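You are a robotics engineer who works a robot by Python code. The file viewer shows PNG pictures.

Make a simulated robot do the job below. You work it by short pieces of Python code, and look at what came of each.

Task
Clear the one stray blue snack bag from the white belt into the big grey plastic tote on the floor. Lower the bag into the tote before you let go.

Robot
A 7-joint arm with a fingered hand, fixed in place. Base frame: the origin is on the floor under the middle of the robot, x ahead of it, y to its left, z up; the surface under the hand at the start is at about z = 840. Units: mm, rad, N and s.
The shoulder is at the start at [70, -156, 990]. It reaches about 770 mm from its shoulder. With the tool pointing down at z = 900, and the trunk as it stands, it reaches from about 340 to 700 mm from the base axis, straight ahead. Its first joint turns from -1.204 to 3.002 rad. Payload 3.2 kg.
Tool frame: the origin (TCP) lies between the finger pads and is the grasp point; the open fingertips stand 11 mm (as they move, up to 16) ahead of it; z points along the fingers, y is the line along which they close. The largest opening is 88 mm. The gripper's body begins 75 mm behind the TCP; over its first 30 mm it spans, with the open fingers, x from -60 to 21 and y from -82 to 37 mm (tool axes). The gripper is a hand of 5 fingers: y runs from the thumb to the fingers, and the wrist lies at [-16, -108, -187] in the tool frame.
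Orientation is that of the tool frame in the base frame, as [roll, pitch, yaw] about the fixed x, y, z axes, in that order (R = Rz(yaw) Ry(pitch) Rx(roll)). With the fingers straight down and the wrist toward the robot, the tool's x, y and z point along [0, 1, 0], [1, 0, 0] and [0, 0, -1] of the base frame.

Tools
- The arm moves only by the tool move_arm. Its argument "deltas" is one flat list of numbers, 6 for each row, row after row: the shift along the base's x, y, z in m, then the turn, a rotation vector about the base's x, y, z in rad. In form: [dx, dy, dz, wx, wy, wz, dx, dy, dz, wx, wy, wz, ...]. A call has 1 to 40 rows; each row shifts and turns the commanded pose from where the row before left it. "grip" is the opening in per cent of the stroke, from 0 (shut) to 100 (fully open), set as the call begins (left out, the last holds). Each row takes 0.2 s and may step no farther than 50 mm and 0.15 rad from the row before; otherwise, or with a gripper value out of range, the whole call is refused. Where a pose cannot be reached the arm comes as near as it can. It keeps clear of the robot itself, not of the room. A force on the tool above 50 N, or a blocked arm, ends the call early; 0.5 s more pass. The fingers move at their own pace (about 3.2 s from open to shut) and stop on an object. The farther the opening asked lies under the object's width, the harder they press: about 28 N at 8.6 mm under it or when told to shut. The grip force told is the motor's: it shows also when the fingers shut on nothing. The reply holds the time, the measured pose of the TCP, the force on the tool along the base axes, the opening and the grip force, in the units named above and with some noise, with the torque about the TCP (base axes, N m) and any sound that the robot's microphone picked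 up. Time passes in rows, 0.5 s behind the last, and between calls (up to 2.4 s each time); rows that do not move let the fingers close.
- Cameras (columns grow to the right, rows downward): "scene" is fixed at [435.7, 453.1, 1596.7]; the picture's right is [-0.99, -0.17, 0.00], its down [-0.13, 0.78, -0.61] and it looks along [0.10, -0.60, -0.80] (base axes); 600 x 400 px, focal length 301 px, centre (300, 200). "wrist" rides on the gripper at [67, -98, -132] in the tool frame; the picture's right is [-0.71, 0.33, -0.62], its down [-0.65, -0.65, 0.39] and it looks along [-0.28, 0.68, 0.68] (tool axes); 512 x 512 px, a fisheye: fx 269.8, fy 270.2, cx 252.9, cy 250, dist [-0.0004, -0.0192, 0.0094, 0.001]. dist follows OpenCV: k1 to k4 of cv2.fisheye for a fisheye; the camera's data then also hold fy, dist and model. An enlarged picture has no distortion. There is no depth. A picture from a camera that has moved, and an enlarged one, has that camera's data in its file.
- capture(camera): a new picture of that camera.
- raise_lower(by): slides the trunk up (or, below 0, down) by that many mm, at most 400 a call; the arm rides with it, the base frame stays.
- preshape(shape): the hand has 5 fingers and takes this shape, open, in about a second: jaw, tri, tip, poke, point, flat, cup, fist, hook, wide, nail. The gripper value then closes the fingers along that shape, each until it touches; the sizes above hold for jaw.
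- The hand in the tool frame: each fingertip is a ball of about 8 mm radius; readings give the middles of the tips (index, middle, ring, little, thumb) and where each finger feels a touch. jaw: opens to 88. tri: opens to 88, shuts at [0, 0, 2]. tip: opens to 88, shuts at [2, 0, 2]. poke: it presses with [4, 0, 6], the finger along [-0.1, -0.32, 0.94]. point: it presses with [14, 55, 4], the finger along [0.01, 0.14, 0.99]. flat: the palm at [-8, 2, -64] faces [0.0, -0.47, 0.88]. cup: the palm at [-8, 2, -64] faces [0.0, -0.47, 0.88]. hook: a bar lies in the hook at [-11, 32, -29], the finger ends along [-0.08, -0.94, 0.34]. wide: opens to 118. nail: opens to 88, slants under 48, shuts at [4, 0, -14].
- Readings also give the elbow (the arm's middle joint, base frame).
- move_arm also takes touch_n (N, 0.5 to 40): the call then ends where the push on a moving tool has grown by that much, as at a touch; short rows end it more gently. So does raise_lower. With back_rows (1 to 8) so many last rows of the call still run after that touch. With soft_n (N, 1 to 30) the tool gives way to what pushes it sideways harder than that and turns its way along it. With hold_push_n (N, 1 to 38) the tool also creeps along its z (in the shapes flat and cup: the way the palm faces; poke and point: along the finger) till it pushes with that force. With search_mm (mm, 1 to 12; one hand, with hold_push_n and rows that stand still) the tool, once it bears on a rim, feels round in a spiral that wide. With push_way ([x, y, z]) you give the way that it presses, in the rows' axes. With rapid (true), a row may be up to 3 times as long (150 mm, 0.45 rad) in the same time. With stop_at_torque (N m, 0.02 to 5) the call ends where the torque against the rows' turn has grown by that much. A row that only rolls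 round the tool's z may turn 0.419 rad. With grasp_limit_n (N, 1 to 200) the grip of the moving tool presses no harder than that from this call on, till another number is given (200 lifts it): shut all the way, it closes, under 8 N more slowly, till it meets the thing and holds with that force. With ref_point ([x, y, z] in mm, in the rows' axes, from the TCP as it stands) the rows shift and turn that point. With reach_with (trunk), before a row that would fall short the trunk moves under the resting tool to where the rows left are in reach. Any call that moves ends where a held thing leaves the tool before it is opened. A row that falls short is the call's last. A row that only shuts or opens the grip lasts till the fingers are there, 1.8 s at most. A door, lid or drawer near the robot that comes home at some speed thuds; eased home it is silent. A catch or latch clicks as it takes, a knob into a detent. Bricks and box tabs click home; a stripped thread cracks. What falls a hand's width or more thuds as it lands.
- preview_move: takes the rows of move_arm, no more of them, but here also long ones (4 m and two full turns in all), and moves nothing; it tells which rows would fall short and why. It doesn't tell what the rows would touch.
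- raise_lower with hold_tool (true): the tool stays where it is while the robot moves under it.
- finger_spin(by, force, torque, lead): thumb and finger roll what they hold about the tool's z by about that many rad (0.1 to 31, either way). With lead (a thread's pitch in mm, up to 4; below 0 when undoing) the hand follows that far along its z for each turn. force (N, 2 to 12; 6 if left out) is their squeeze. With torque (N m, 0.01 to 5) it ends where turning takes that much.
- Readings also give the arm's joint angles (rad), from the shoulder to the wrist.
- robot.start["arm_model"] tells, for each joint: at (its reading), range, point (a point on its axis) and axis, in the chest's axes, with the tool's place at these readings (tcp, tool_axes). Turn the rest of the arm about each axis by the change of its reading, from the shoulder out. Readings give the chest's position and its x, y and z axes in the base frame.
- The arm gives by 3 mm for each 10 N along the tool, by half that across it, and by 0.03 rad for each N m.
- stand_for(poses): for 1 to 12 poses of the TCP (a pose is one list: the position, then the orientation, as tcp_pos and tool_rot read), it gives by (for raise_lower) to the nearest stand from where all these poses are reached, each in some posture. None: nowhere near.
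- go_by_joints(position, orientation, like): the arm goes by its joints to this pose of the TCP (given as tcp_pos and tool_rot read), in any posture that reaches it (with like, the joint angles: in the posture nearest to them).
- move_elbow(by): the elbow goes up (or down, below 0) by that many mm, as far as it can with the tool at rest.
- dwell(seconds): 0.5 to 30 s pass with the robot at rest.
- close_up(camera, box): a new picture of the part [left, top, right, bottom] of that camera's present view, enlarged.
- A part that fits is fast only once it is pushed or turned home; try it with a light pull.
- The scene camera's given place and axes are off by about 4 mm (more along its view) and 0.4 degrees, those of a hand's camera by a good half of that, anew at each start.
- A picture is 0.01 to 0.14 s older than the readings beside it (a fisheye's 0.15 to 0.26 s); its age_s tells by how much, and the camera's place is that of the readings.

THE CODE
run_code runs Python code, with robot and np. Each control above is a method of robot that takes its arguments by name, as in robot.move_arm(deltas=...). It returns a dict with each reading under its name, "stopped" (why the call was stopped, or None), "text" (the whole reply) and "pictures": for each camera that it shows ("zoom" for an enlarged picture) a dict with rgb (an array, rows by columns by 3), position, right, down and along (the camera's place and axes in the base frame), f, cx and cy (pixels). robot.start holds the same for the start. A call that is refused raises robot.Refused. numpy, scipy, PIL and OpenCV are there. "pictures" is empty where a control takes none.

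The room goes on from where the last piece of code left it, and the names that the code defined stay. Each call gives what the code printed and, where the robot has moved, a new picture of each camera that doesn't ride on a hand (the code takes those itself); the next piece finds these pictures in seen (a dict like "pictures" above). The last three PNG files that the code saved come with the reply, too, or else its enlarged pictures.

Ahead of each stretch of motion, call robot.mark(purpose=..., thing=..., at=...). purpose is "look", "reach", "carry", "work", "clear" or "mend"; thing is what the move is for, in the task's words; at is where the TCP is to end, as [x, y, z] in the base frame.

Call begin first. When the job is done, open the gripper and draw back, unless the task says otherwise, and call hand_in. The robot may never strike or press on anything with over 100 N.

Request:
begin()

```text
The code runs in /workdir/runs/start0.
time: 0.0
tcp_pos: [315.6, -443.5, 1041.1]
tool_rot: [3.141, 0.0, 1.569]
contact_force: [-0.2, 0.0, 0.6]
ft_torque: [0.0, 0.0, -0.03]
grip_width: 87.7
gripper_force: 0.1
shape: jaw
fingertips: [[9.3, 50.3, -1.6], [-10.7, 52.4, 2.9], [-27.8, 51.5, -0.3], [-46.3, 47.3, -19.7], [0.1, -52.3, 2.5]]
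joint angles: [2.194, 1.791, 1.922, 1.695, -1.525, -1.895, -0.089]
elbow: [40.6, -404.7, 980.3]
trunk travel left (down, up): [-615.0, 225.0]
chest position: [-0.5, -3.3, 989.4]
chest axes: [[1.0, -0.0004, 0.0002], [0.0004, 1.0, 0.0021], [-0.0002, -0.0021, 1.0]]
at 0 s; pictures: scene
```

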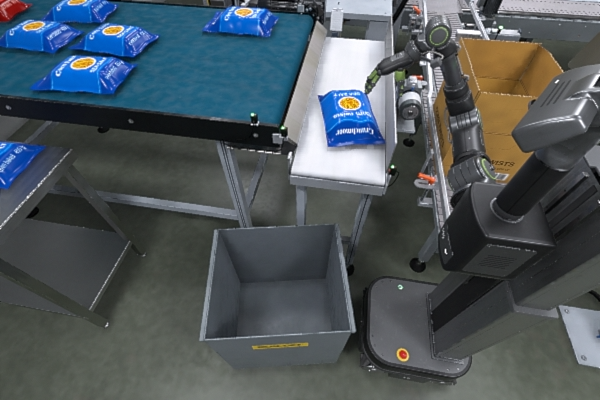

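```python
from PIL import Image
print(robot.start.keys())
print(robot.start['arm_model'])
s=robot.capture(camera='scene'); S=s['pictures']['scene']
print({k:v for k,v in S.items() if k!='rgb'})
w=robot.capture(camera='wrist'); W=w['pictures']['wrist']
print({k:v for k,v in W.items() if k!='rgb'})
Image.fromarray(W['rgb']).resize((1024,1024),Image.LANCZOS).save('w.png')
z=robot.close_up(camera='scene',box=[270,50,450,200]); Z1=z['pictures']['zoom']
print({k:v for k,v in Z1.items() if k!='rgb'}, Z1['rgb'].shape)
Image.fromarray(Z1['rgb']).save('z1.png')
z=robot.close_up(camera='scene',box=[170,190,410,390]); Z2=z['pictures']['zoom']
print({k:v for k,v in Z2.items() if k!='rgb'}, Z2['rgb'].shape)
Image.fromarray(Z2['rgb']).save('z2.png')
```

```text
dict_keys(['stopped', 'text', 'time', 'tcp_pos', 'tool_rot', 'contact_force', 'ft_torque', 'grip_width', 'gripper_force', 'shape', 'fingertips', 'joint angles', 'elbow', 'trunk travel left (down, up)', 'chest position', 'chest axes', 'pictures', 'arm_model'])
{'at': [2.19353, 1.79001, 1.92143, 1.69384, -1.52559, -1.89578, -0.08866], 'range': [[-1.15192, 2.96706], [-0.40143, 2.56563], [-2.56563, 2.56563], [0.03491, 2.51327], [-2.86234, 2.86234], [-2.00713, 2.00713], [-3.00197, 3.00197]], 'point': [[70.2, -88.0, 0.4], [70.2, -153.6, 0.6], [57.0, -226.4, -8.7], [41.6, -402.0, -7.6], [92.9, -437.8, 71.5], [208.5, -454.4, 240.8], [241.6, -454.6, 196.8]], 'axis': [[0.0, -1.0, 0.0021], [0.5831, -0.0017, -0.8124], [-0.1767, -0.9763, -0.1248], [-0.82, 0.0759, 0.5673], [0.562, -0.0812, 0.8232], [-0.0713, -0.9962, -0.0495], [0.6016, -0.0033, -0.7988]], 'slides': [False, False, False, False, False, False, False], 'tcp': [316.2, -439.0, 53.9], 'tool_axes': [[0.0005, 1.0, -0.0038], [1.0, -0.0005, -0.0003], [-0.0003, -0.0038, -1.0]]}
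{'position': array([ 435.7,  453.1, 1596.7]), 'right': array([-0.9858, -0.1681,  0.    ]), 'down': array([-0.1337,  0.7842, -0.606 ]), 'along': array([ 0.1019, -0.5973, -0.7955]), 'f': 300.9, 'cx': 300.0, 'cy': 200.0, 'age_s': 0.09}
{'position': array([ 217.3, -375.3, 1172.1]), 'right': array([ 0.3307, -0.708 ,  0.624 ]), 'down': array([-0.6542, -0.6485, -0.3892]), 'along': array([ 0.6802, -0.2795, -0.6776]), 'f': 269.8, 'cx': 252.9, 'cy': 250.0, 'fy': 270.2, 'dist': array([-0.0004, -0.0192,  0.0094,  0.001 ]), 'model': 'fisheye', 'age_s': 0.182}
{'position': array([ 435.7,  453.1, 1596.7]), 'right': array([-0.9858, -0.1681,  0.    ]), 'down': array([-0.1337,  0.7842, -0.606 ]), 'along': array([ 0.1019, -0.5973, -0.7955]), 'f': 802.3, 'cx': 140.0, 'cy': 400.0, 'age_s': 0.09} (400, 600, 3)
{'position': array([ 435.7,  453.1, 1596.7]), 'right': array([-0.9858, -0.1681,  0.    ]), 'down': array([-0.1337,  0.7842, -0.606 ]), 'along': array([ 0.1019, -0.5973, -0.7955]), 'f': 601.7, 'cx': 320.0, 'cy': 20.0, 'age_s': 0.09} (400, 600, 3)
at 0 s; pictures: w.png, z1.png, z2.png
```

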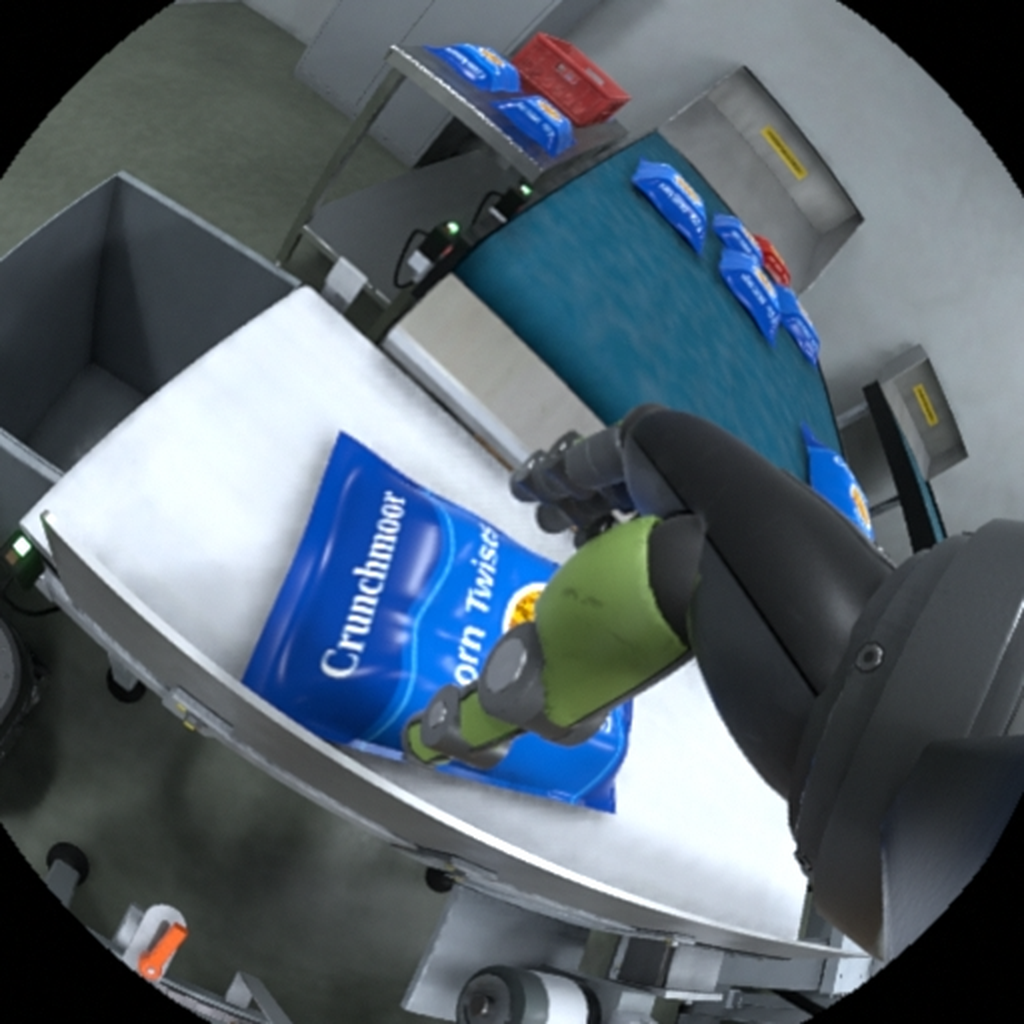

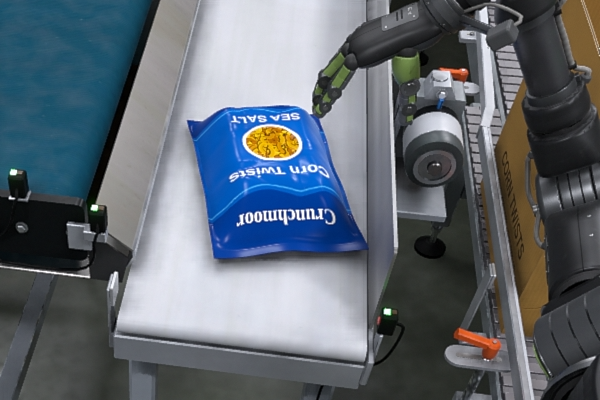

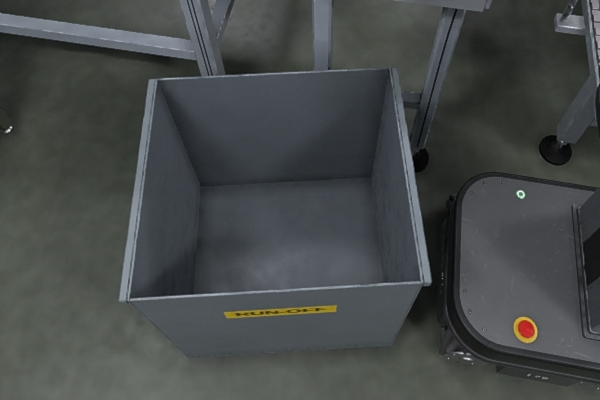

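```python
import cv2
def ray(P,u,v):
    if P.get('model')=='fisheye':
        K=np.array([[P['f'],0,P['cx']],[0,P['fy'],P['cy']],[0,0,1.]])
        x,y=cv2.fisheye.undistortPoints(np.array([[[u,v]]],float),K,np.array(P['dist'],float))[0,0]
    else:
        x=(u-P['cx'])/P['f']; y=(v-P['cy'])/P.get('fy',P['f'])
    d=np.array(P['along'])+x*np.array(P['right'])+y*np.array(P['down'])
    return np.array(P['position'],float), d/np.linalg.norm(d)
def onz(P,u,v,z):
    o,d=ray(P,u,v); return o+d*(z-o[2])/d[2]
def tri(*obs):
    A=np.zeros((3,3));b=np.zeros(3);R=[]
    for P,u,v in obs:
        o,d=ray(P,u,v); M=np.eye(3)-np.outer(d,d); A+=M;b+=M@o;R.append((o,M))
    p=np.linalg.solve(A,b)
    return p.round(1),[round(float(np.linalg.norm(M@(p-o))),1) for o,M in R]
def proj(P,p):
    q=np.array(p,float)-P['position']; c=np.array([q@P['right'],q@P['down'],q@P['along']])
    if P.get('model')=='fisheye':
        r=np.hypot(c[0],c[1]); th=np.arctan2(r,c[2]); k=P['dist']
        td=th*(1+k[0]*th**2+k[1]*th**4+k[2]*th**6+k[3]*th**8)
        return np.array([P['cx']+P['f']*td*c[0]/r,P['cy']+P['fy']*td*c[1]/r])
    return np.array([P['cx']+P['f']*c[0]/c[2],P['cy']+P['f']*c[1]/c[2]])
z=robot.close_up(camera='scene',box=[300,84,402,152]); Z3=z['pictures']['zoom']
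Image.fromarray(Z3['rgb']).resize((1200,800),Image.LANCZOS).save('z3.png')
z=robot.close_up(camera='wrist',box=[110,200,330,420]); Z4=z['pictures']['zoom']
print({k:v for k,v in Z4.items() if k!='rgb'}, Z4['rgb'].shape)
Image.fromarray(Z4['rgb']).resize((1024,1024),Image.LANCZOS).save('z4.png')
z=robot.close_up(camera='scene',box=[0,0,180,120]); Z5=z['pictures']['zoom']
Image.fromarray(Z5['rgb']).resize((1200,800),Image.LANCZOS).save('z5.png')
```

```text
{'position': array([ 217.3, -375.3, 1172.1]), 'right': array([ 0.3307, -0.708 ,  0.624 ]), 'down': array([-0.6542, -0.6485, -0.3892]), 'along': array([ 0.6802, -0.2795, -0.6776]), 'f': 490.2, 'cx': 343.4, 'cy': 102.7, 'age_s': 0.182} (512, 512, 3)
at 0 s; pictures: z3.png, z4.png, z5.png
```

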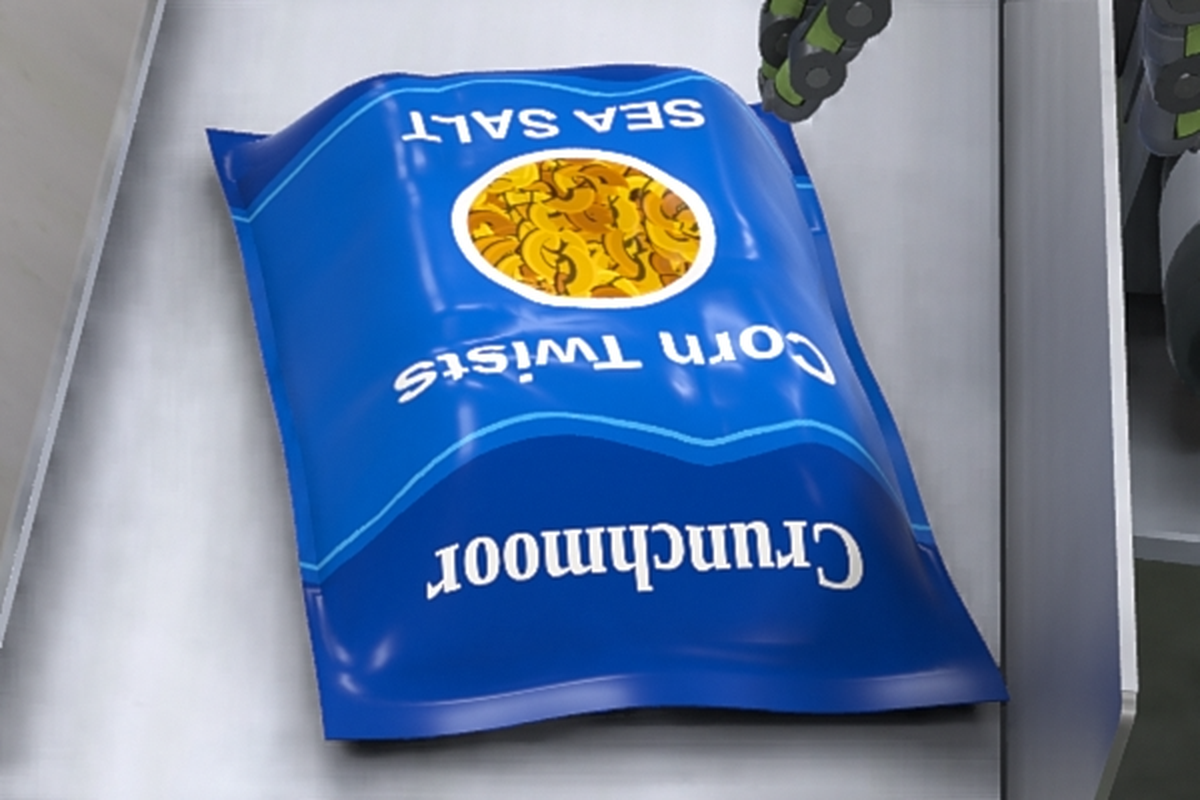

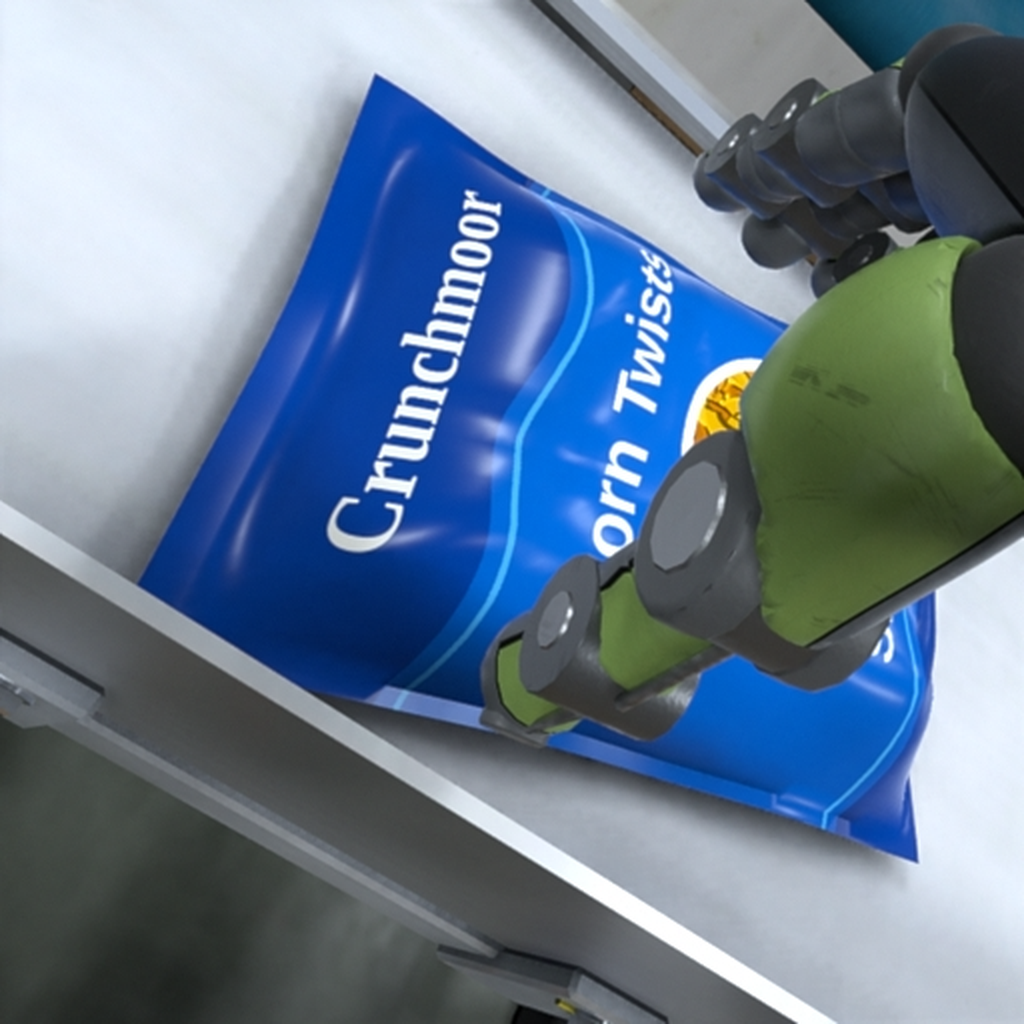

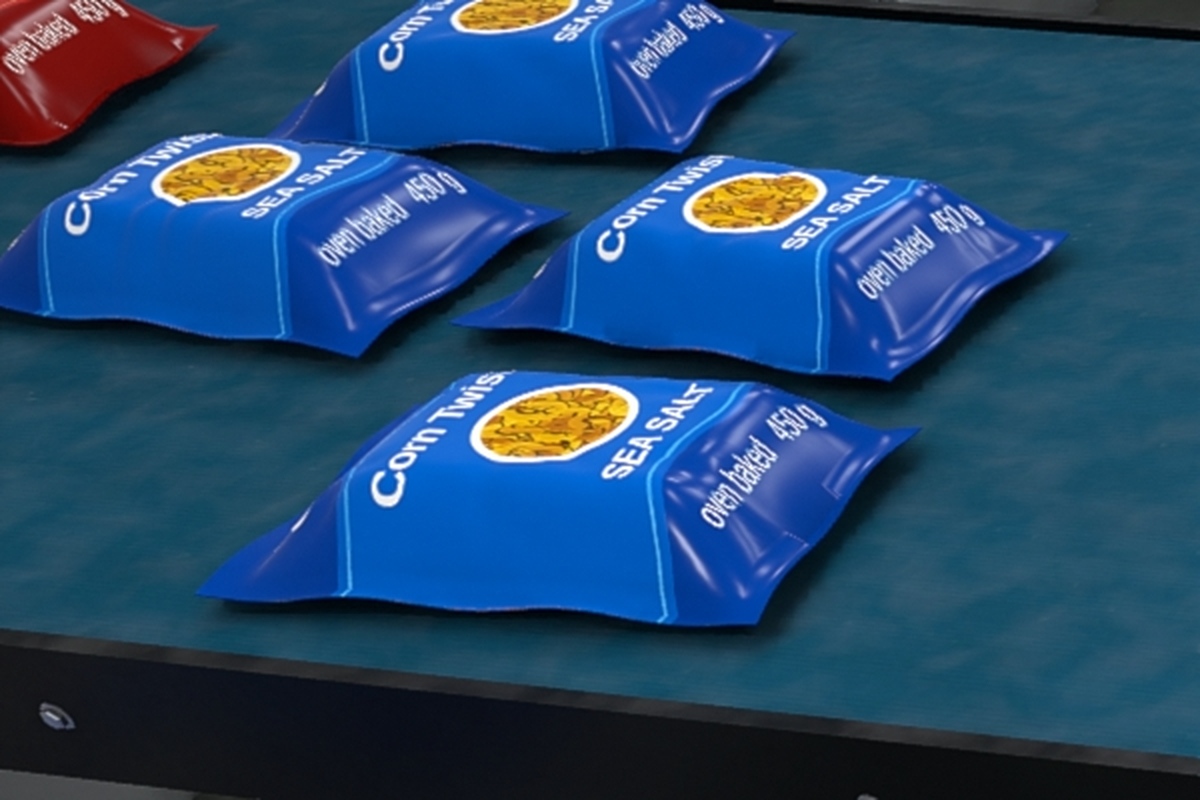

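```python
def h(u,v): return ((u+.5)/2-.5,(v+.5)/2-.5)
pairs={'corner near +x':((326,739),(376,73)),
'r end top':((428,597),(466,193)),
'C':((862,565),(358,553)),
'T twists top':((632,366),(617,392)),
'o':((757,345),(612,535)),
'line +x':((318,570),(548,198)),
'line -x':((920,527),(405,692)),
'line dip':((708,442),(520,440)),
'far corner -x':((782,105),(918,862)),
'line far -x':((805,186),(827,820)),
'h top':((672,595),(400,340)),
'S sea':((700,118),(885,655)),
}
for k,(a,b) in pairs.items(): print(k,tri((Z3,*h(*a)),(Z4,*h(*b))))
for zz in (850,860):
  print(zz,[onz(Z3,*h(*p),zz).round() for p in [(326,739),(1008,700),(782,105),(206,128)]])
print('belt',[onz(Z1,*p,840).round() for p in [(116,333),(366,362),(368,70),(197,10)]])
print('tote far +x corner',tri((Z2,150,80),(W,*h(283,270))), 'near +x', tri((Z2,121,301),(W,*h(120,173))))
print('tote floor', [onz(Z2,*p,5).round() for p in [(201,186),(371,178),(188,358),(392,345)]])
for zz in (400,450,500):
  print(zz,[onz(Z2,*p,zz).round() for p in [(150,80),(396,69),(431,283),(121,301)]])
print('rail top',tri((Z3,*h(1128,700)),(W,*h(45,515))))
```

```text
corner near +x (array([ 474.4, -361.8,  851.6]), [1.3, 1.3])
r end top (array([ 449.2, -417. ,  864. ]), [0.7, 0.7])
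C (array([ 317.1, -455.9,  864. ]), [1.8, 1.8])
T twists top (array([ 396.3, -493.5,  901.8]), [1.6, 1.6])
o (array([ 356.9, -517.4,  896.2]), [0.7, 0.7])
line +x (array([ 487. , -447.8,  846.2]), [2.7, 2.7])
line -x (array([ 296.2, -496.9,  848.5]), [1.5, 1.5])
line dip (array([ 368.8, -476.9,  887.4]), [0.3, 0.3])
far corner -x (array([ 348.1, -736.6,  844.3]), [2.4, 2.4])
line far -x (array([ 338.8, -677.8,  849.8]), [1.7, 1.7])
h top (array([ 376.9, -426.5,  870. ]), [3.6, 3.6])
S sea (array([ 382. , -640.7,  898.4]), [3.4, 3.4])
850 [array([ 474., -362.,  850.]), array([ 267., -415.,  850.]), array([ 348., -724.,  850.]), array([ 553., -674.,  850.])]
860 [array([ 473., -351.,  860.]), array([ 270., -404.,  860.]), array([ 349., -708.,  860.]), array([ 551., -659.,  860.])]
belt [array([ 581., -215.,  840.]), array([ 268., -220.,  840.]), array([ 265., -887.,  840.]), array([  582., -1043.,   840.])]
tote far +x corner (array([862.1, -98.7, 583.4]), [8.7, 8.7]) near +x (array([790.4, 282.8, 552.4]), [0.8, 0.8])
tote floor [array([ 866., -122.,    5.]), array([ 408., -223.,    5.]), array([776., 285.,   5.]), array([311., 178.,   5.])]
400 [array([ 949., -206.,  400.]), array([ 388., -333.,  400.]), array([280., 131., 400.]), array([841., 258., 400.])]
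450 [array([ 927., -179.,  450.]), array([ 390., -300.,  450.]), array([286., 144., 450.]), array([824., 267., 450.])]
500 [array([ 906., -151.,  500.]), array([ 392., -267.,  500.]), array([293., 158., 500.]), array([807., 275., 500.])]
rail top (array([ 259.3, -296.3,  956.5]), [0.8, 0.8])
at 0 s; pictures: none, as the robot has not moved
```

```python
z=robot.close_up(camera='wrist',box=[225,325,325,425]); Z6=z['pictures']['zoom']
a=Image.fromarray(Z6['rgb']).resize((768,768),Image.LANCZOS)
z=robot.close_up(camera='wrist',box=[140,300,240,400]); Z7=z['pictures']['zoom']
b=Image.fromarray(Z7['rgb']).resize((768,768),Image.LANCZOS)
im=Image.new('RGB',(1536,768)); im.paste(b,(0,0)); im.paste(a,(768,0)); im.save('z6.png')
z=robot.close_up(camera='scene',box=[190,0,290,66]); Z8=z['pictures']['zoom']
z=robot.close_up(camera='wrist',box=[305,70,415,180]); Z9=z['pictures']['zoom']
im=Image.new('RGB',(1500,600)); im.paste(Image.fromarray(Z8['rgb']).resize((900,600),Image.LANCZOS),(0,0)); im.paste(Image.fromarray(Z9['rgb']).resize((600,600),Image.LANCZOS),(900,0)); im.save('z8.png')
z=robot.close_up(camera='scene',box=[300,0,600,260]); Z10=z['pictures']['zoom']
Image.fromarray(Z10['rgb']).resize((1200,800),Image.LANCZOS).save('z10.png')
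r=robot.preview_move(deltas=[0.1,-0.13,-0.17,0,0,0.25]); print(r)
```

```text
{'stopped': None, 'text': 'every row is in reach\nfingertips at the last pose, as now bent (base frame): [[462.0, -551.0, 873.0], [469.0, -569.0, 869.0], [472.0, -587.0, 873.0], [473.0, -605.0, 892.0], [365.0, -585.0, 870.0]]', 'every row is in reach': '', 'fingertips at the last pose, as now bent (base frame)': [[462.0, -551.0, 873.0], [469.0, -569.0, 869.0], [472.0, -587.0, 873.0], [473.0, -605.0, 892.0], [365.0, -585.0, 870.0]], 'pictures': {}}
at 0 s; pictures: scene, z6.png, z8.png, z10.png
```

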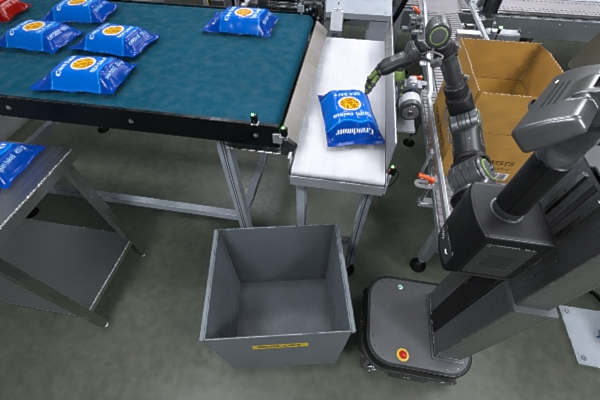

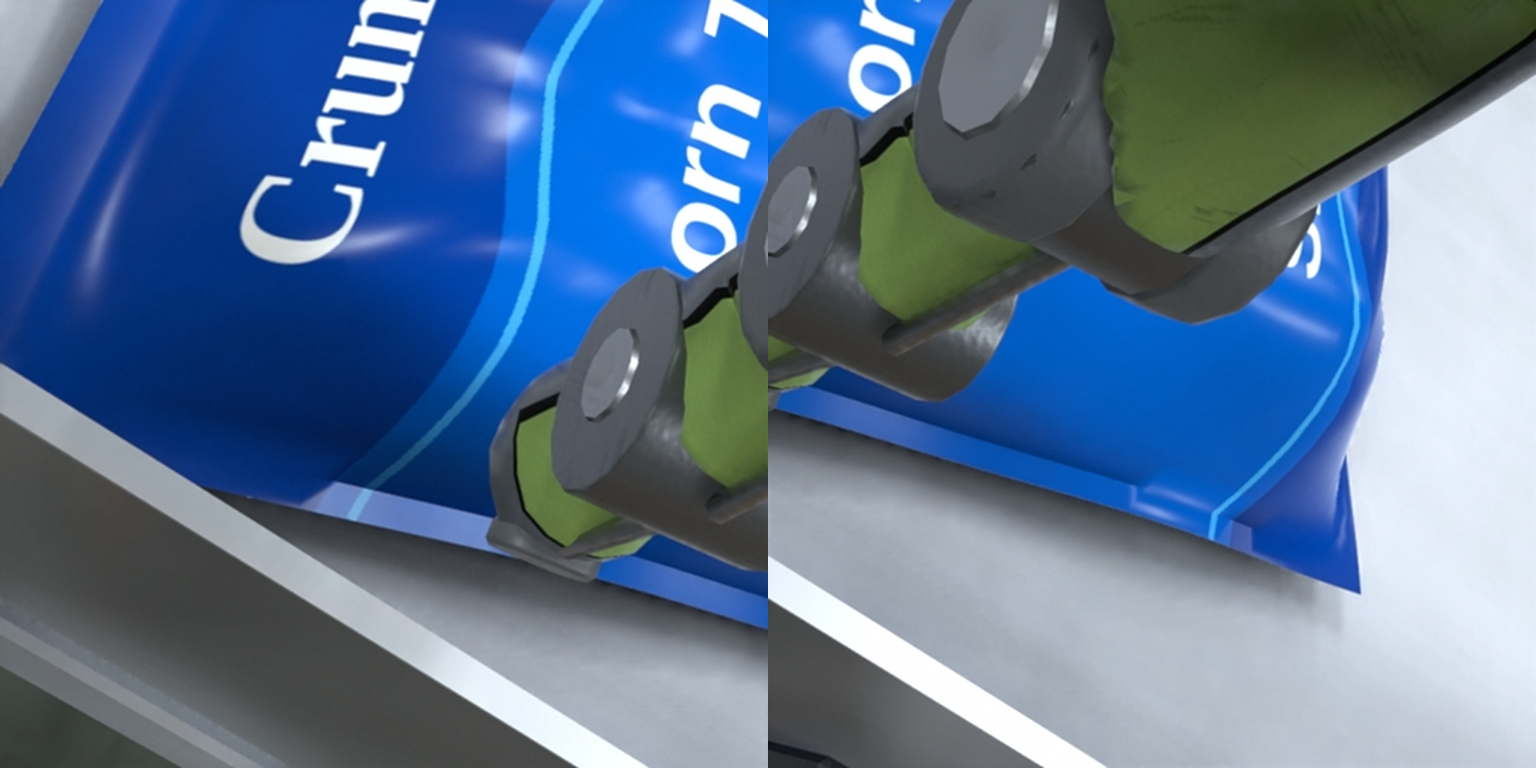

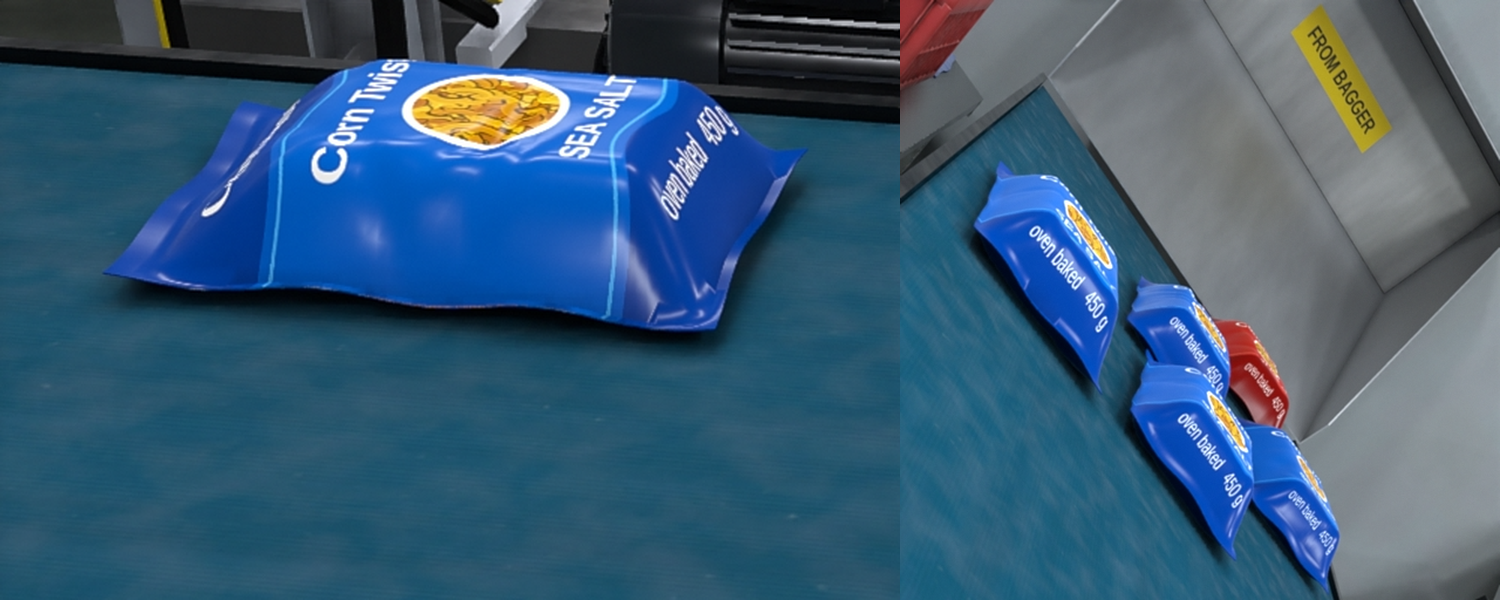

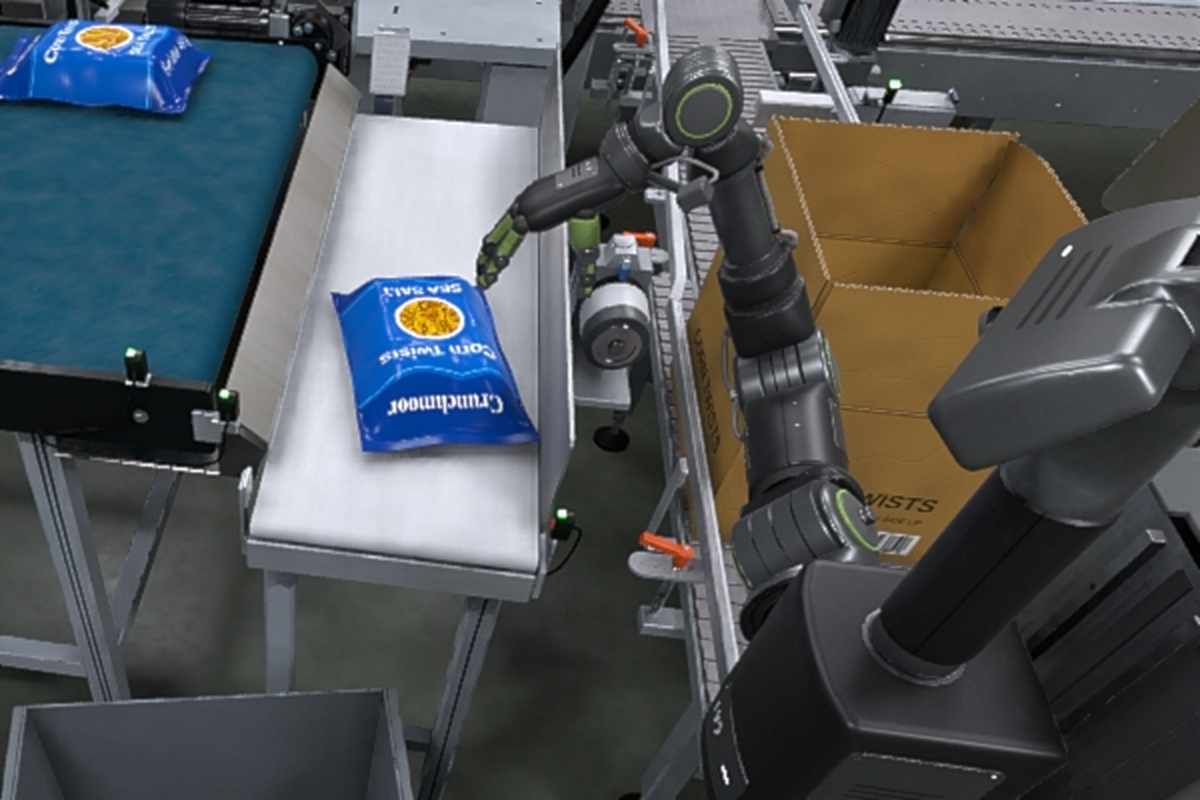

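```python
from scipy.spatial.transform import Rotation as Rot
from scipy.optimize import minimize
AM=robot.start['arm_model']; q0=np.array(AM['at']); PT=np.array(AM['point']); AX=np.array(AM['axis']); AX/=np.linalg.norm(AX,axis=1)[:,None]
LIM=np.array(AM['range']); T0=np.array(AM['tcp']); R0=np.array(AM['tool_axes']).T
CH=np.array(robot.start['chest position']); CA=np.array(robot.start['chest axes']).T
def fk(q,dz=0):
    R=np.eye(3);t=np.zeros(3);P=[];A=[];F=[]
    for i in range(7):
        P.append(R@PT[i]+t);A.append(R@AX[i])
        Ri=Rot.from_rotvec(AX[i]*(q[i]-q0[i])).as_matrix()
        t=t+R@(PT[i]-Ri@PT[i]);R=R@Ri
    c=CH+[0,0,dz]
    return CA@(R@T0+t)+c, CA@R@R0, np.array(P)@CA.T+c, np.array(A)@CA.T
p,R,P,A=fk(q0);print(p,R.round(3),P.round())
# tote
from scipy.optimize import least_squares
rim=[(150,80),(396,69),(431,283),(121,301)]
for zz in (530,550,570):
    C=np.array([onz(Z2,*p,zz) for p in rim]); print(zz,C.round().tolist(), np.linalg.norm(C-np.roll(C,1,0),axis=1).round(), C.mean(0).round())
C=np.array([onz(Z2,*p,552) for p in rim])
im=np.array(Image.fromarray(W['rgb']).resize((1024,1024),Image.LANCZOS))
for i in range(4):
    for s in np.linspace(0,1,25):
        u=proj(W,C[i]*(1-s)+C[(i+1)%4]*s)*2+.5; cv2.circle(im,(int(u[0]),int(u[1])),1,(255,0,0),-1)
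        u=proj(W,C[i]*[1,1,s])*2+.5; cv2.circle(im,(int(u[0]),int(u[1])),1,(255,255,0),-1)
Image.fromarray(im[100:620,0:520]).resize((1040,1040)).save('o.png')
z=robot.close_up(camera='scene',box=[330,140,480,290]); Z11=z['pictures']['zoom']
Image.fromarray(Z11['rgb']).resize((1200,800),Image.LANCZOS).save('z11.png')
print('orange lever',tri((Z10,*h(685,555)),(W,*h(152,968))),tri((Z10,*h(645,540)),(W,*h(180,930))))
print('sensor',tri((Z10,*h(563,513)),(W,*h(20,545))))
```

```text
[ 315.51362 -442.53967 1042.44134] [[ 0.001  1.    -0.   ]
 [ 1.    -0.001 -0.002]
 [-0.002 -0.    -1.   ]] [[  70.  -91.  990.]
 [  70. -157.  990.]
 [  56. -230.  980.]
 [  41. -405.  981.]
 [  92. -441. 1060.]
 [ 208. -458. 1229.]
 [ 241. -458. 1185.]]
530 [[893.0, -135.0, 530.0], [393.0, -247.0, 530.0], [296.0, 166.0, 530.0], [797.0, 280.0, 530.0]] [425. 512. 424. 513.] [595.  16. 530.]
550 [[885.0, -124.0, 550.0], [394.0, -234.0, 550.0], [299.0, 171.0, 550.0], [790.0, 283.0, 550.0]] [417. 503. 416. 504.] [592.  24. 550.]
570 [[876.0, -113.0, 570.0], [395.0, -221.0, 570.0], [302.0, 177.0, 570.0], [784.0, 286.0, 570.0]] [409. 493. 408. 494.] [589.  32. 570.]
orange lever (array([   8.7, -504.5,  595.4]), [1.2, 1.2]) (array([  69.7, -507.4,  613. ]), [1.2, 1.2])
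sensor (array([ 251.5, -269.8,  881.7]), [0.4, 0.4])
at 0 s; pictures: o.png, z11.png
```

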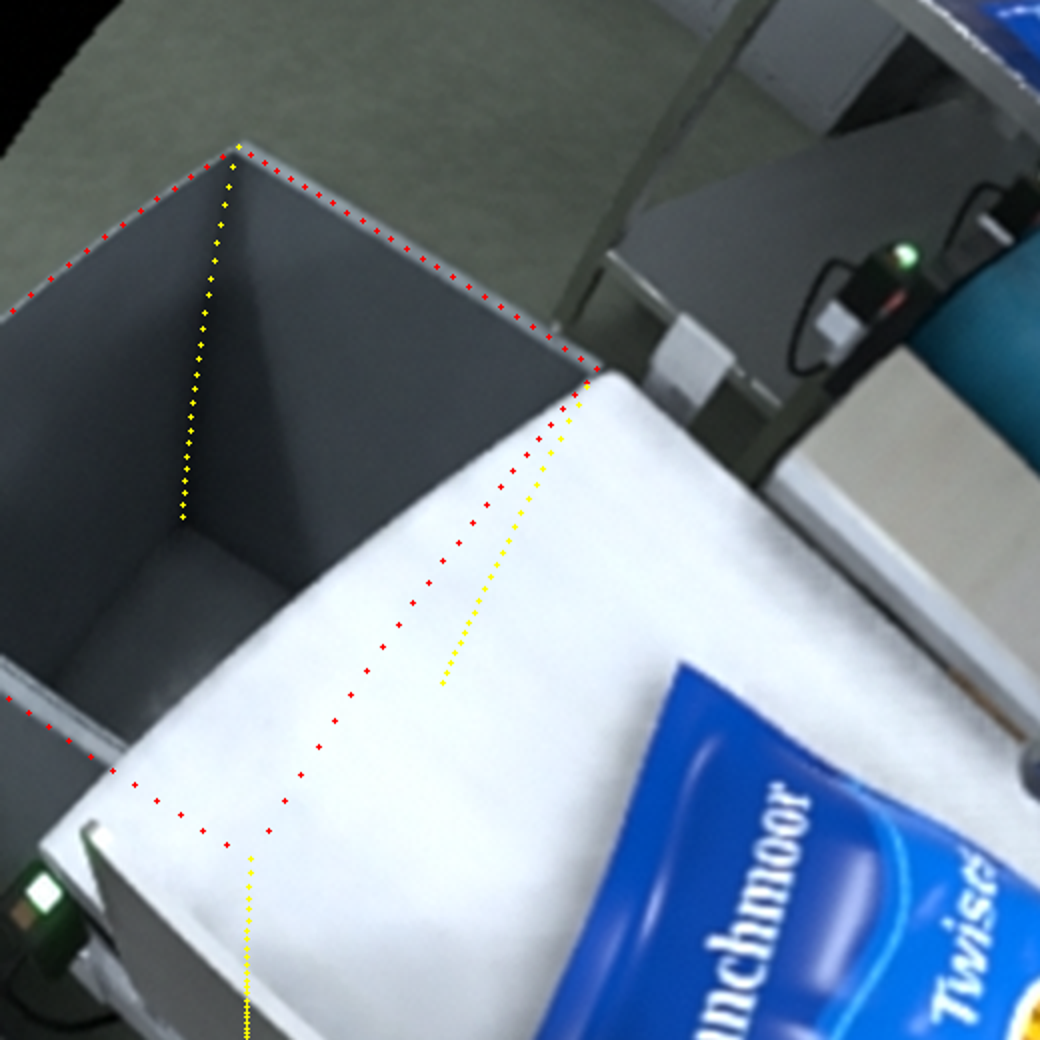

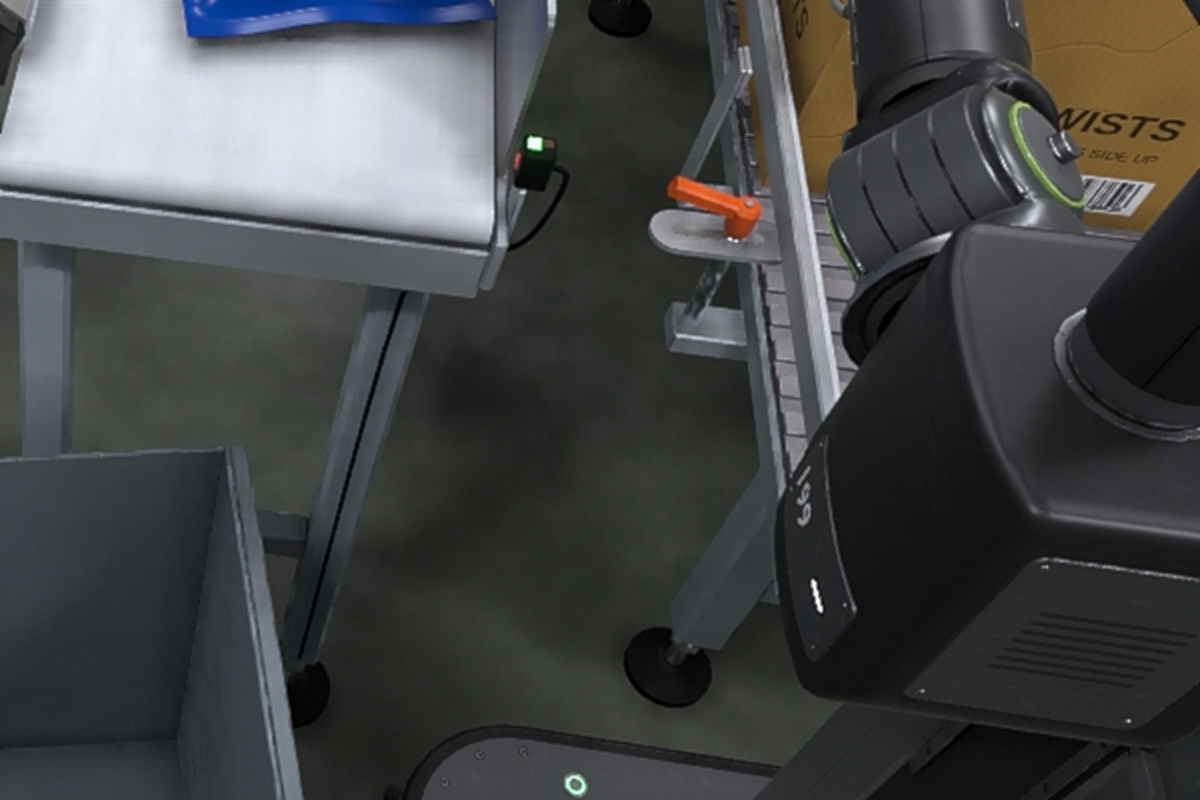

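```python
TC=C.mean(0); e1=(C[0]-C[1]+C[3]-C[2]); e1/=np.linalg.norm(e1); e2=np.cross([0,0,1],e1); print(TC,e1)
def sdbox(p,c,hf,Rb=np.eye(3)):
    d=np.abs((p-c)@Rb)-hf
    return np.linalg.norm(np.maximum(d,0),axis=-1)+np.minimum(d.max(-1),0)
RT=np.array([e1,e2,[0,0,1]]).T; c0=np.array([TC[0],TC[1],277])
OB={'near':(c0-e1*243,[10,210,277],RT),'far':(c0+e1*245,[10,210,277],RT),'left':(c0+e2*205,[253,5,277],RT),'right':(c0-e2*205,[253,5,277],RT),
'belt':(np.array([423,-700,805]),[173,497,35],np.eye(3)),'rail':(np.array([258,-720,880]),[7,450,78],np.eye(3)),
'sensor':(np.array([245,-265,850]),[22,25,40],np.eye(3)),'leg':(np.array([310,-300,400]),[25,25,400],np.eye(3)),
'teal':(np.array([1300,-700,860]),[700,430,80],np.eye(3))}
def body(q,dz,bag=True):
    p,R,P,A=fk(q,dz); L=[];r=[];n=[]
    def add(nm,pts,rr):
        for x in pts: L.append(x);r.append(rr);n.append(nm)
    add('upper',[P[1]+A[2]*s for s in np.linspace(0,235,7)],48)
    add('elbow',[P[3]+A[3]*s for s in (-20,20)],50)
    add('fore1',[P[5]-A[4]*s for s in np.linspace(200,290,6)],45)
    add('fore2',[P[5]-A[4]*s for s in np.linspace(0,190,11)],36)
    add('wrist',[P[5]],55)
    add('hand',[P[5]+(p-P[5])*s for s in (.3,.55,.8)],48)
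    add('cam',[p+R@[67,-98,-132]],30)
    if bag: add('bag',[p+R@[x,y,25] for x in (-135,30,195) for y in (-107,107)],5)
    return np.array(L),np.array(r),n
def clear(q,dz,bag=True,skip=()):
    L,r,n=body(q,dz,bag); D=np.array([sdbox(L,*OB[k])-r for k in OB if k not in skip]); 
    return D,n,[k for k in OB if k not in skip]
def worst(q,dz,bag=True,skip=()):
    D,n,ks=clear(q,dz,bag,skip); i,j=np.unravel_index(D.argmin(),D.shape); return round(D.min()),ks[i],n[j]
def Rtool(yaw,tilt=0,roll=0):
    # tilt>0: fingers toward the robot (wrist more over TCP)
    return Rot.from_euler('z',yaw).as_matrix()@Rot.from_euler('y',tilt).as_matrix()@Rot.from_euler('x',roll).as_matrix()@np.array([[0,1,0],[1,0,0],[0,0,-1.]]).T
rng=np.random.default_rng(0); res=[]
Rt=Rtool(0.25,0.3)
for it in range(24):
    x0=np.r_[rng.uniform(LIM[:,0],LIM[:,1]),-2.5]
    def f0(x):
        p,R,P,A=fk(x[:7],-250); return np.r_[(p-[600,0,350])/100,Rot.from_matrix(R@Rt.T).as_rotvec(),(P[3]-[310,-100,740])/300]
    x0[:7]=least_squares(f0,x0[:7],bounds=(LIM[:,0],LIM[:,1])).x
    if np.linalg.norm(f0(x0))>0.5: continue
    def f(x):
        p,R,P,A=fk(x[:7],x[7]*100); return p[2]/100+0.5*np.sum(Rot.from_matrix(R@Rt.T).as_rotvec()**2)
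    o=minimize(f,x0,method='SLSQP',bounds=[(a+.1,b-.1) for a,b in LIM]+[(-6,2)],constraints={'type':'ineq','fun':lambda x:(clear(x[:7],x[7]*100)[0].ravel()-20)/100})
    p,R,P,A=fk(o.x[:7],o.x[7]*100)
    print(o.success,o.x.round(2),p.round(),P[3].round(),P[5].round(),Rot.from_matrix(R@Rt.T).as_rotvec().round(2),worst(o.x[:7],o.x[7]*100))
```

```text
[591.77647085  24.90254525 552.        ] [0.97536741 0.22058654 0.        ]
True [ 2.3  -0.3   0.36  2.41 -2.67 -0.37  2.88 -6.  ] [249. -53.   7.] [263. -74. 526.] [236. -61. 223.] [-0.09  0.13 -0.  ] (20, 'near', 'fore1')
True [ 1.62 -0.3  -0.24  0.94 -2.76  0.47 -2.9  -2.96] [559. -62. 253.] [310. -90. 677.] [528. -82. 466.] [ 0.05  0.11 -0.48] (20, 'right', 'bag')
True [ 1.62 -0.3  -0.24  0.94 -2.76  0.47 -2.9  -2.96] [559. -62. 253.] [310. -90. 677.] [528. -82. 466.] [ 0.05  0.11 -0.48] (20, 'right', 'bag')
True [ 1.69 -0.24  0.05  1.01 -0.12 -0.48  0.1  -3.08] [528. -30. 246.] [313. -97. 681.] [515. -42. 462.] [-0.07  0.14 -0.01] (20, 'near', 'fore2')
True [ 1.69 -0.24  0.05  1.01 -0.12 -0.48  0.1  -3.08] [528. -30. 246.] [313. -97. 681.] [515. -42. 462.] [-0.07  0.14 -0.01] (20, 'near', 'fore2')
True [ 1.68 -0.2   0.14  1.01  2.76  0.49 -2.88 -3.08] [530. -28. 247.] [ 314. -103.  681.] [513. -34. 462.] [-0.1   0.12 -0.  ] (20, 'right', 'bag')
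True [ 1.69 -0.24  0.05  1.01 -0.12 -0.48  0.1  -3.08] [528. -30. 246.] [313. -97. 681.] [515. -42. 462.] [-0.07  0.14 -0.01] (20, 'near', 'fore2')
True [ 1.68 -0.2   0.14  1.01  2.76  0.49 -2.88 -3.08] [530. -28. 247.] [ 314. -103.  681.] [513. -34. 462.] [-0.1   0.12 -0.  ] (20, 'right', 'bag')
True [ 1.69 -0.24  0.05  1.01 -0.12 -0.48  0.1  -3.08] [528. -30. 246.] [313. -97. 681.] [515. -42. 462.] [-0.07  0.14 -0.01] (20, 'near', 'fore2')
True [ 1.63 -0.04  0.25  0.93  2.76  0.4   2.9  -3.03] [570. -57. 256.] [ 319. -141.  674.] [533. -79. 468.] [-0.09 -0.01  0.31] (20, 'right', 'bag')
True [ 1.68 -0.2   0.14  1.01  2.76  0.49 -2.88 -3.08] [530. -28. 247.] [ 314. -103.  681.] [513. -34. 462.] [-0.1   0.12 -0.  ] (20, 'right', 'bag')
True [ 1.63 -0.04  0.25  0.93  2.76  0.4   2.9  -3.03] [570. -57. 256.] [ 319. -141.  674.] [533. -79. 468.] [-0.09 -0.01  0.31] (20, 'right', 'bag')
True [ 1.68 -0.3  -0.11  1.01 -2.76  0.48  2.88 -3.07] [531. -26. 249.] [310. -86. 681.] [519. -56. 463.] [0.01 0.14 0.  ] (20, 'near', 'fore2')
True [ 1.69 -0.24  0.05  1.01 -0.12 -0.48  0.1  -3.08] [528. -30. 246.] [313. -97. 681.] [515. -42. 462.] [-0.07  0.14 -0.01] (20, 'near', 'fore2')
True [ 1.68 -0.2   0.14  1.01  2.76  0.49 -2.88 -3.08] [530. -28. 247.] [ 314. -103.  681.] [513. -34. 462.] [-0.1   0.12 -0.  ] (20, 'right', 'bag')
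True [ 1.69 -0.24  0.05  1.01 -0.12 -0.48  0.1  -3.08] [528. -30. 246.] [313. -97. 681.] [515. -42. 462.] [-0.07  0.14 -0.01] (20, 'near', 'fore2')
True [ 1.69 -0.24  0.05  1.01 -0.12 -0.48  0.1  -3.08] [528. -30. 246.] [313. -97. 681.] [515. -42. 462.] [-0.07  0.14 -0.01] (20, 'near', 'fore2')
True [ 1.69 -0.24  0.05  1.01 -0.12 -0.48  0.1  -3.08] [528. -30. 246.] [313. -97. 681.] [515. -42. 462.] [-0.07  0.14 -0.01] (20, 'near', 'fore2')
at 0 s; pictures: none, as the robot has not moved
```

```python
yaw=np.arctan2(53+50,207+205); print(yaw)
ux=np.array([np.cos(yaw),np.sin(yaw),0]); uy=np.array([-np.sin(yaw),np.cos(yaw),0])
BC=np.array([410.5,-545,0])
def loc(p): p=np.array(p)-BC; return np.array([p@ux,p@uy,p[2]]).round()
for k,(a,b) in pairs.items(): print(k,loc(tri((Z3,*h(*a)),(Z4,*h(*b)))[0]))
for nm,p in dict(logo=(585,228),lL=(452,220),lR=(716,240),hl=(412,190),hr=(742,220),farL=(372,75),farR=(690,68),nearL=(470,390),nearR=(790,350)).items(): print(nm,loc(onz(Z3,*h(*p),902)),onz(Z3,*h(*p),902).round())
def rect(P,z,sc=2.5,hw=140,hl=200):
    X,Y=np.meshgrid(np.arange(-hw,hw,1/sc),np.arange(hl,-hl,-1/sc))
    Q=BC+X[...,None]*ux+Y[...,None]*uy+[0,0,z]-P['position']
    u=P['cx']+P['f']*(Q@P['right'])/(Q@P['along']); v=P['cy']+P['f']*(Q@P['down'])/(Q@P['along'])
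    im=cv2.remap(P['rgb'],u.astype('f4'),v.astype('f4'),cv2.INTER_CUBIC)
    for x in range(-100,101,50):
        for y in range(-150,151,50): cv2.drawMarker(im,(int((x+hw)*sc),int((hl-y)*sc)),(255,0,0),cv2.MARKER_CROSS,10)
    return im
Image.fromarray(np.hstack([rect(Z3,902),rect(Z4,902)])).save('r.png')
def ik(p,Rm,dz,qs,elb=None,w=0.02):
    def f(q):
        a,R,P,A=fk(q,dz); e=[(a-p)/100,Rot.from_matrix(R@Rm.T).as_rotvec()*2,(q-qs)*w]
        return np.concatenate(e)
    return least_squares(f,np.clip(qs,LIM[:,0]+1e-3,LIM[:,1]-1e-3),bounds=(LIM[:,0],LIM[:,1])).x
for j3 in (0,0.5,1.0,1.5):
  for zz in (960,865):
    q=ik(np.array([420,-570,zz]),Rtool(yaw),0,np.array([2.1,1.2,j3,1,-.5,-1.3,-1.])); p,R,P,A=fk(q); print(j3,zz,q.round(2),p.round(),P[3].round(),worst(q,0,False))
```

```text
0.24497866312686414
corner near +x [106. 162. 852.]
r end top [ 69. 115. 864.]
C [-69. 109. 864.]
T twists top [ -1.  53. 902.]
o [-45.  40. 896.]
line +x [ 98.  76. 846.]
line -x [-99.  74. 848.]
line dip [-24.  76. 887.]
far corner -x [-107. -171.  844.]
line far -x [-102. -111.  850.]
h top [ -4. 123. 870.]
S sea [-51. -86. 898.]
logo [  0. -17. 902.] [ 415. -561.  902.]
lL [ 43. -24. 902.] [ 458. -558.  902.]
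lR [-41.  -7. 902.] [ 372. -562.  902.]
hl [ 54. -42. 902.] [ 473. -572.  902.]
hr [-52. -17. 902.] [ 365. -574.  902.]
farL [  58. -108.  902.] [ 493. -636.  902.]
farR [ -51. -104.  902.] [ 386. -658.  902.]
nearL [ 51.  64. 902.] [ 445. -471.  902.]
nearR [-53.  52. 902.] [ 347. -508.  902.]
0 960 [ 2.79  1.12  0.06  0.62 -0.5  -1.41 -1.06] [ 420. -570.  960.] [ 134. -380. 1084.] (91, 'rail', 'hand')
0 865 [ 2.97  1.47  0.25  0.88 -1.03 -1.3  -0.96] [ 420. -570.  865.] [ 102. -404. 1015.] (14, 'belt', 'hand')
0.5 960 [ 2.72  1.22  0.42  0.62 -0.82 -1.46 -0.99] [ 420. -570.  960.] [ 132. -386. 1067.] (91, 'rail', 'hand')
0.5 865 [ 2.53  1.53  0.8   0.88 -1.16 -1.34 -0.93] [ 420. -570.  865.] [ 103. -405. 1003.] (14, 'belt', 'hand')
1.0 960 [ 2.54  1.3   0.86  0.62 -1.1  -1.53 -0.94] [ 420. -570.  960.] [ 134. -390. 1052.] (84, 'rail', 'elbow')
1.0 865 [ 2.26  1.54  1.1   0.88 -1.18 -1.35 -0.93] [ 420. -570.  865.] [ 103. -405. 1001.] (14, 'belt', 'hand')
1.5 960 [ 2.32  1.33  1.25  0.62 -1.28 -1.58 -0.92] [ 420. -570.  960.] [ 138. -392. 1042.] (73, 'rail', 'elbow')
1.5 865 [ 2.01  1.54  1.37  0.88 -1.2  -1.36 -0.92] [ 420. -570.  865.] [ 104. -405.  999.] (14, 'belt', 'hand')
at 0 s; pictures: r.png
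```

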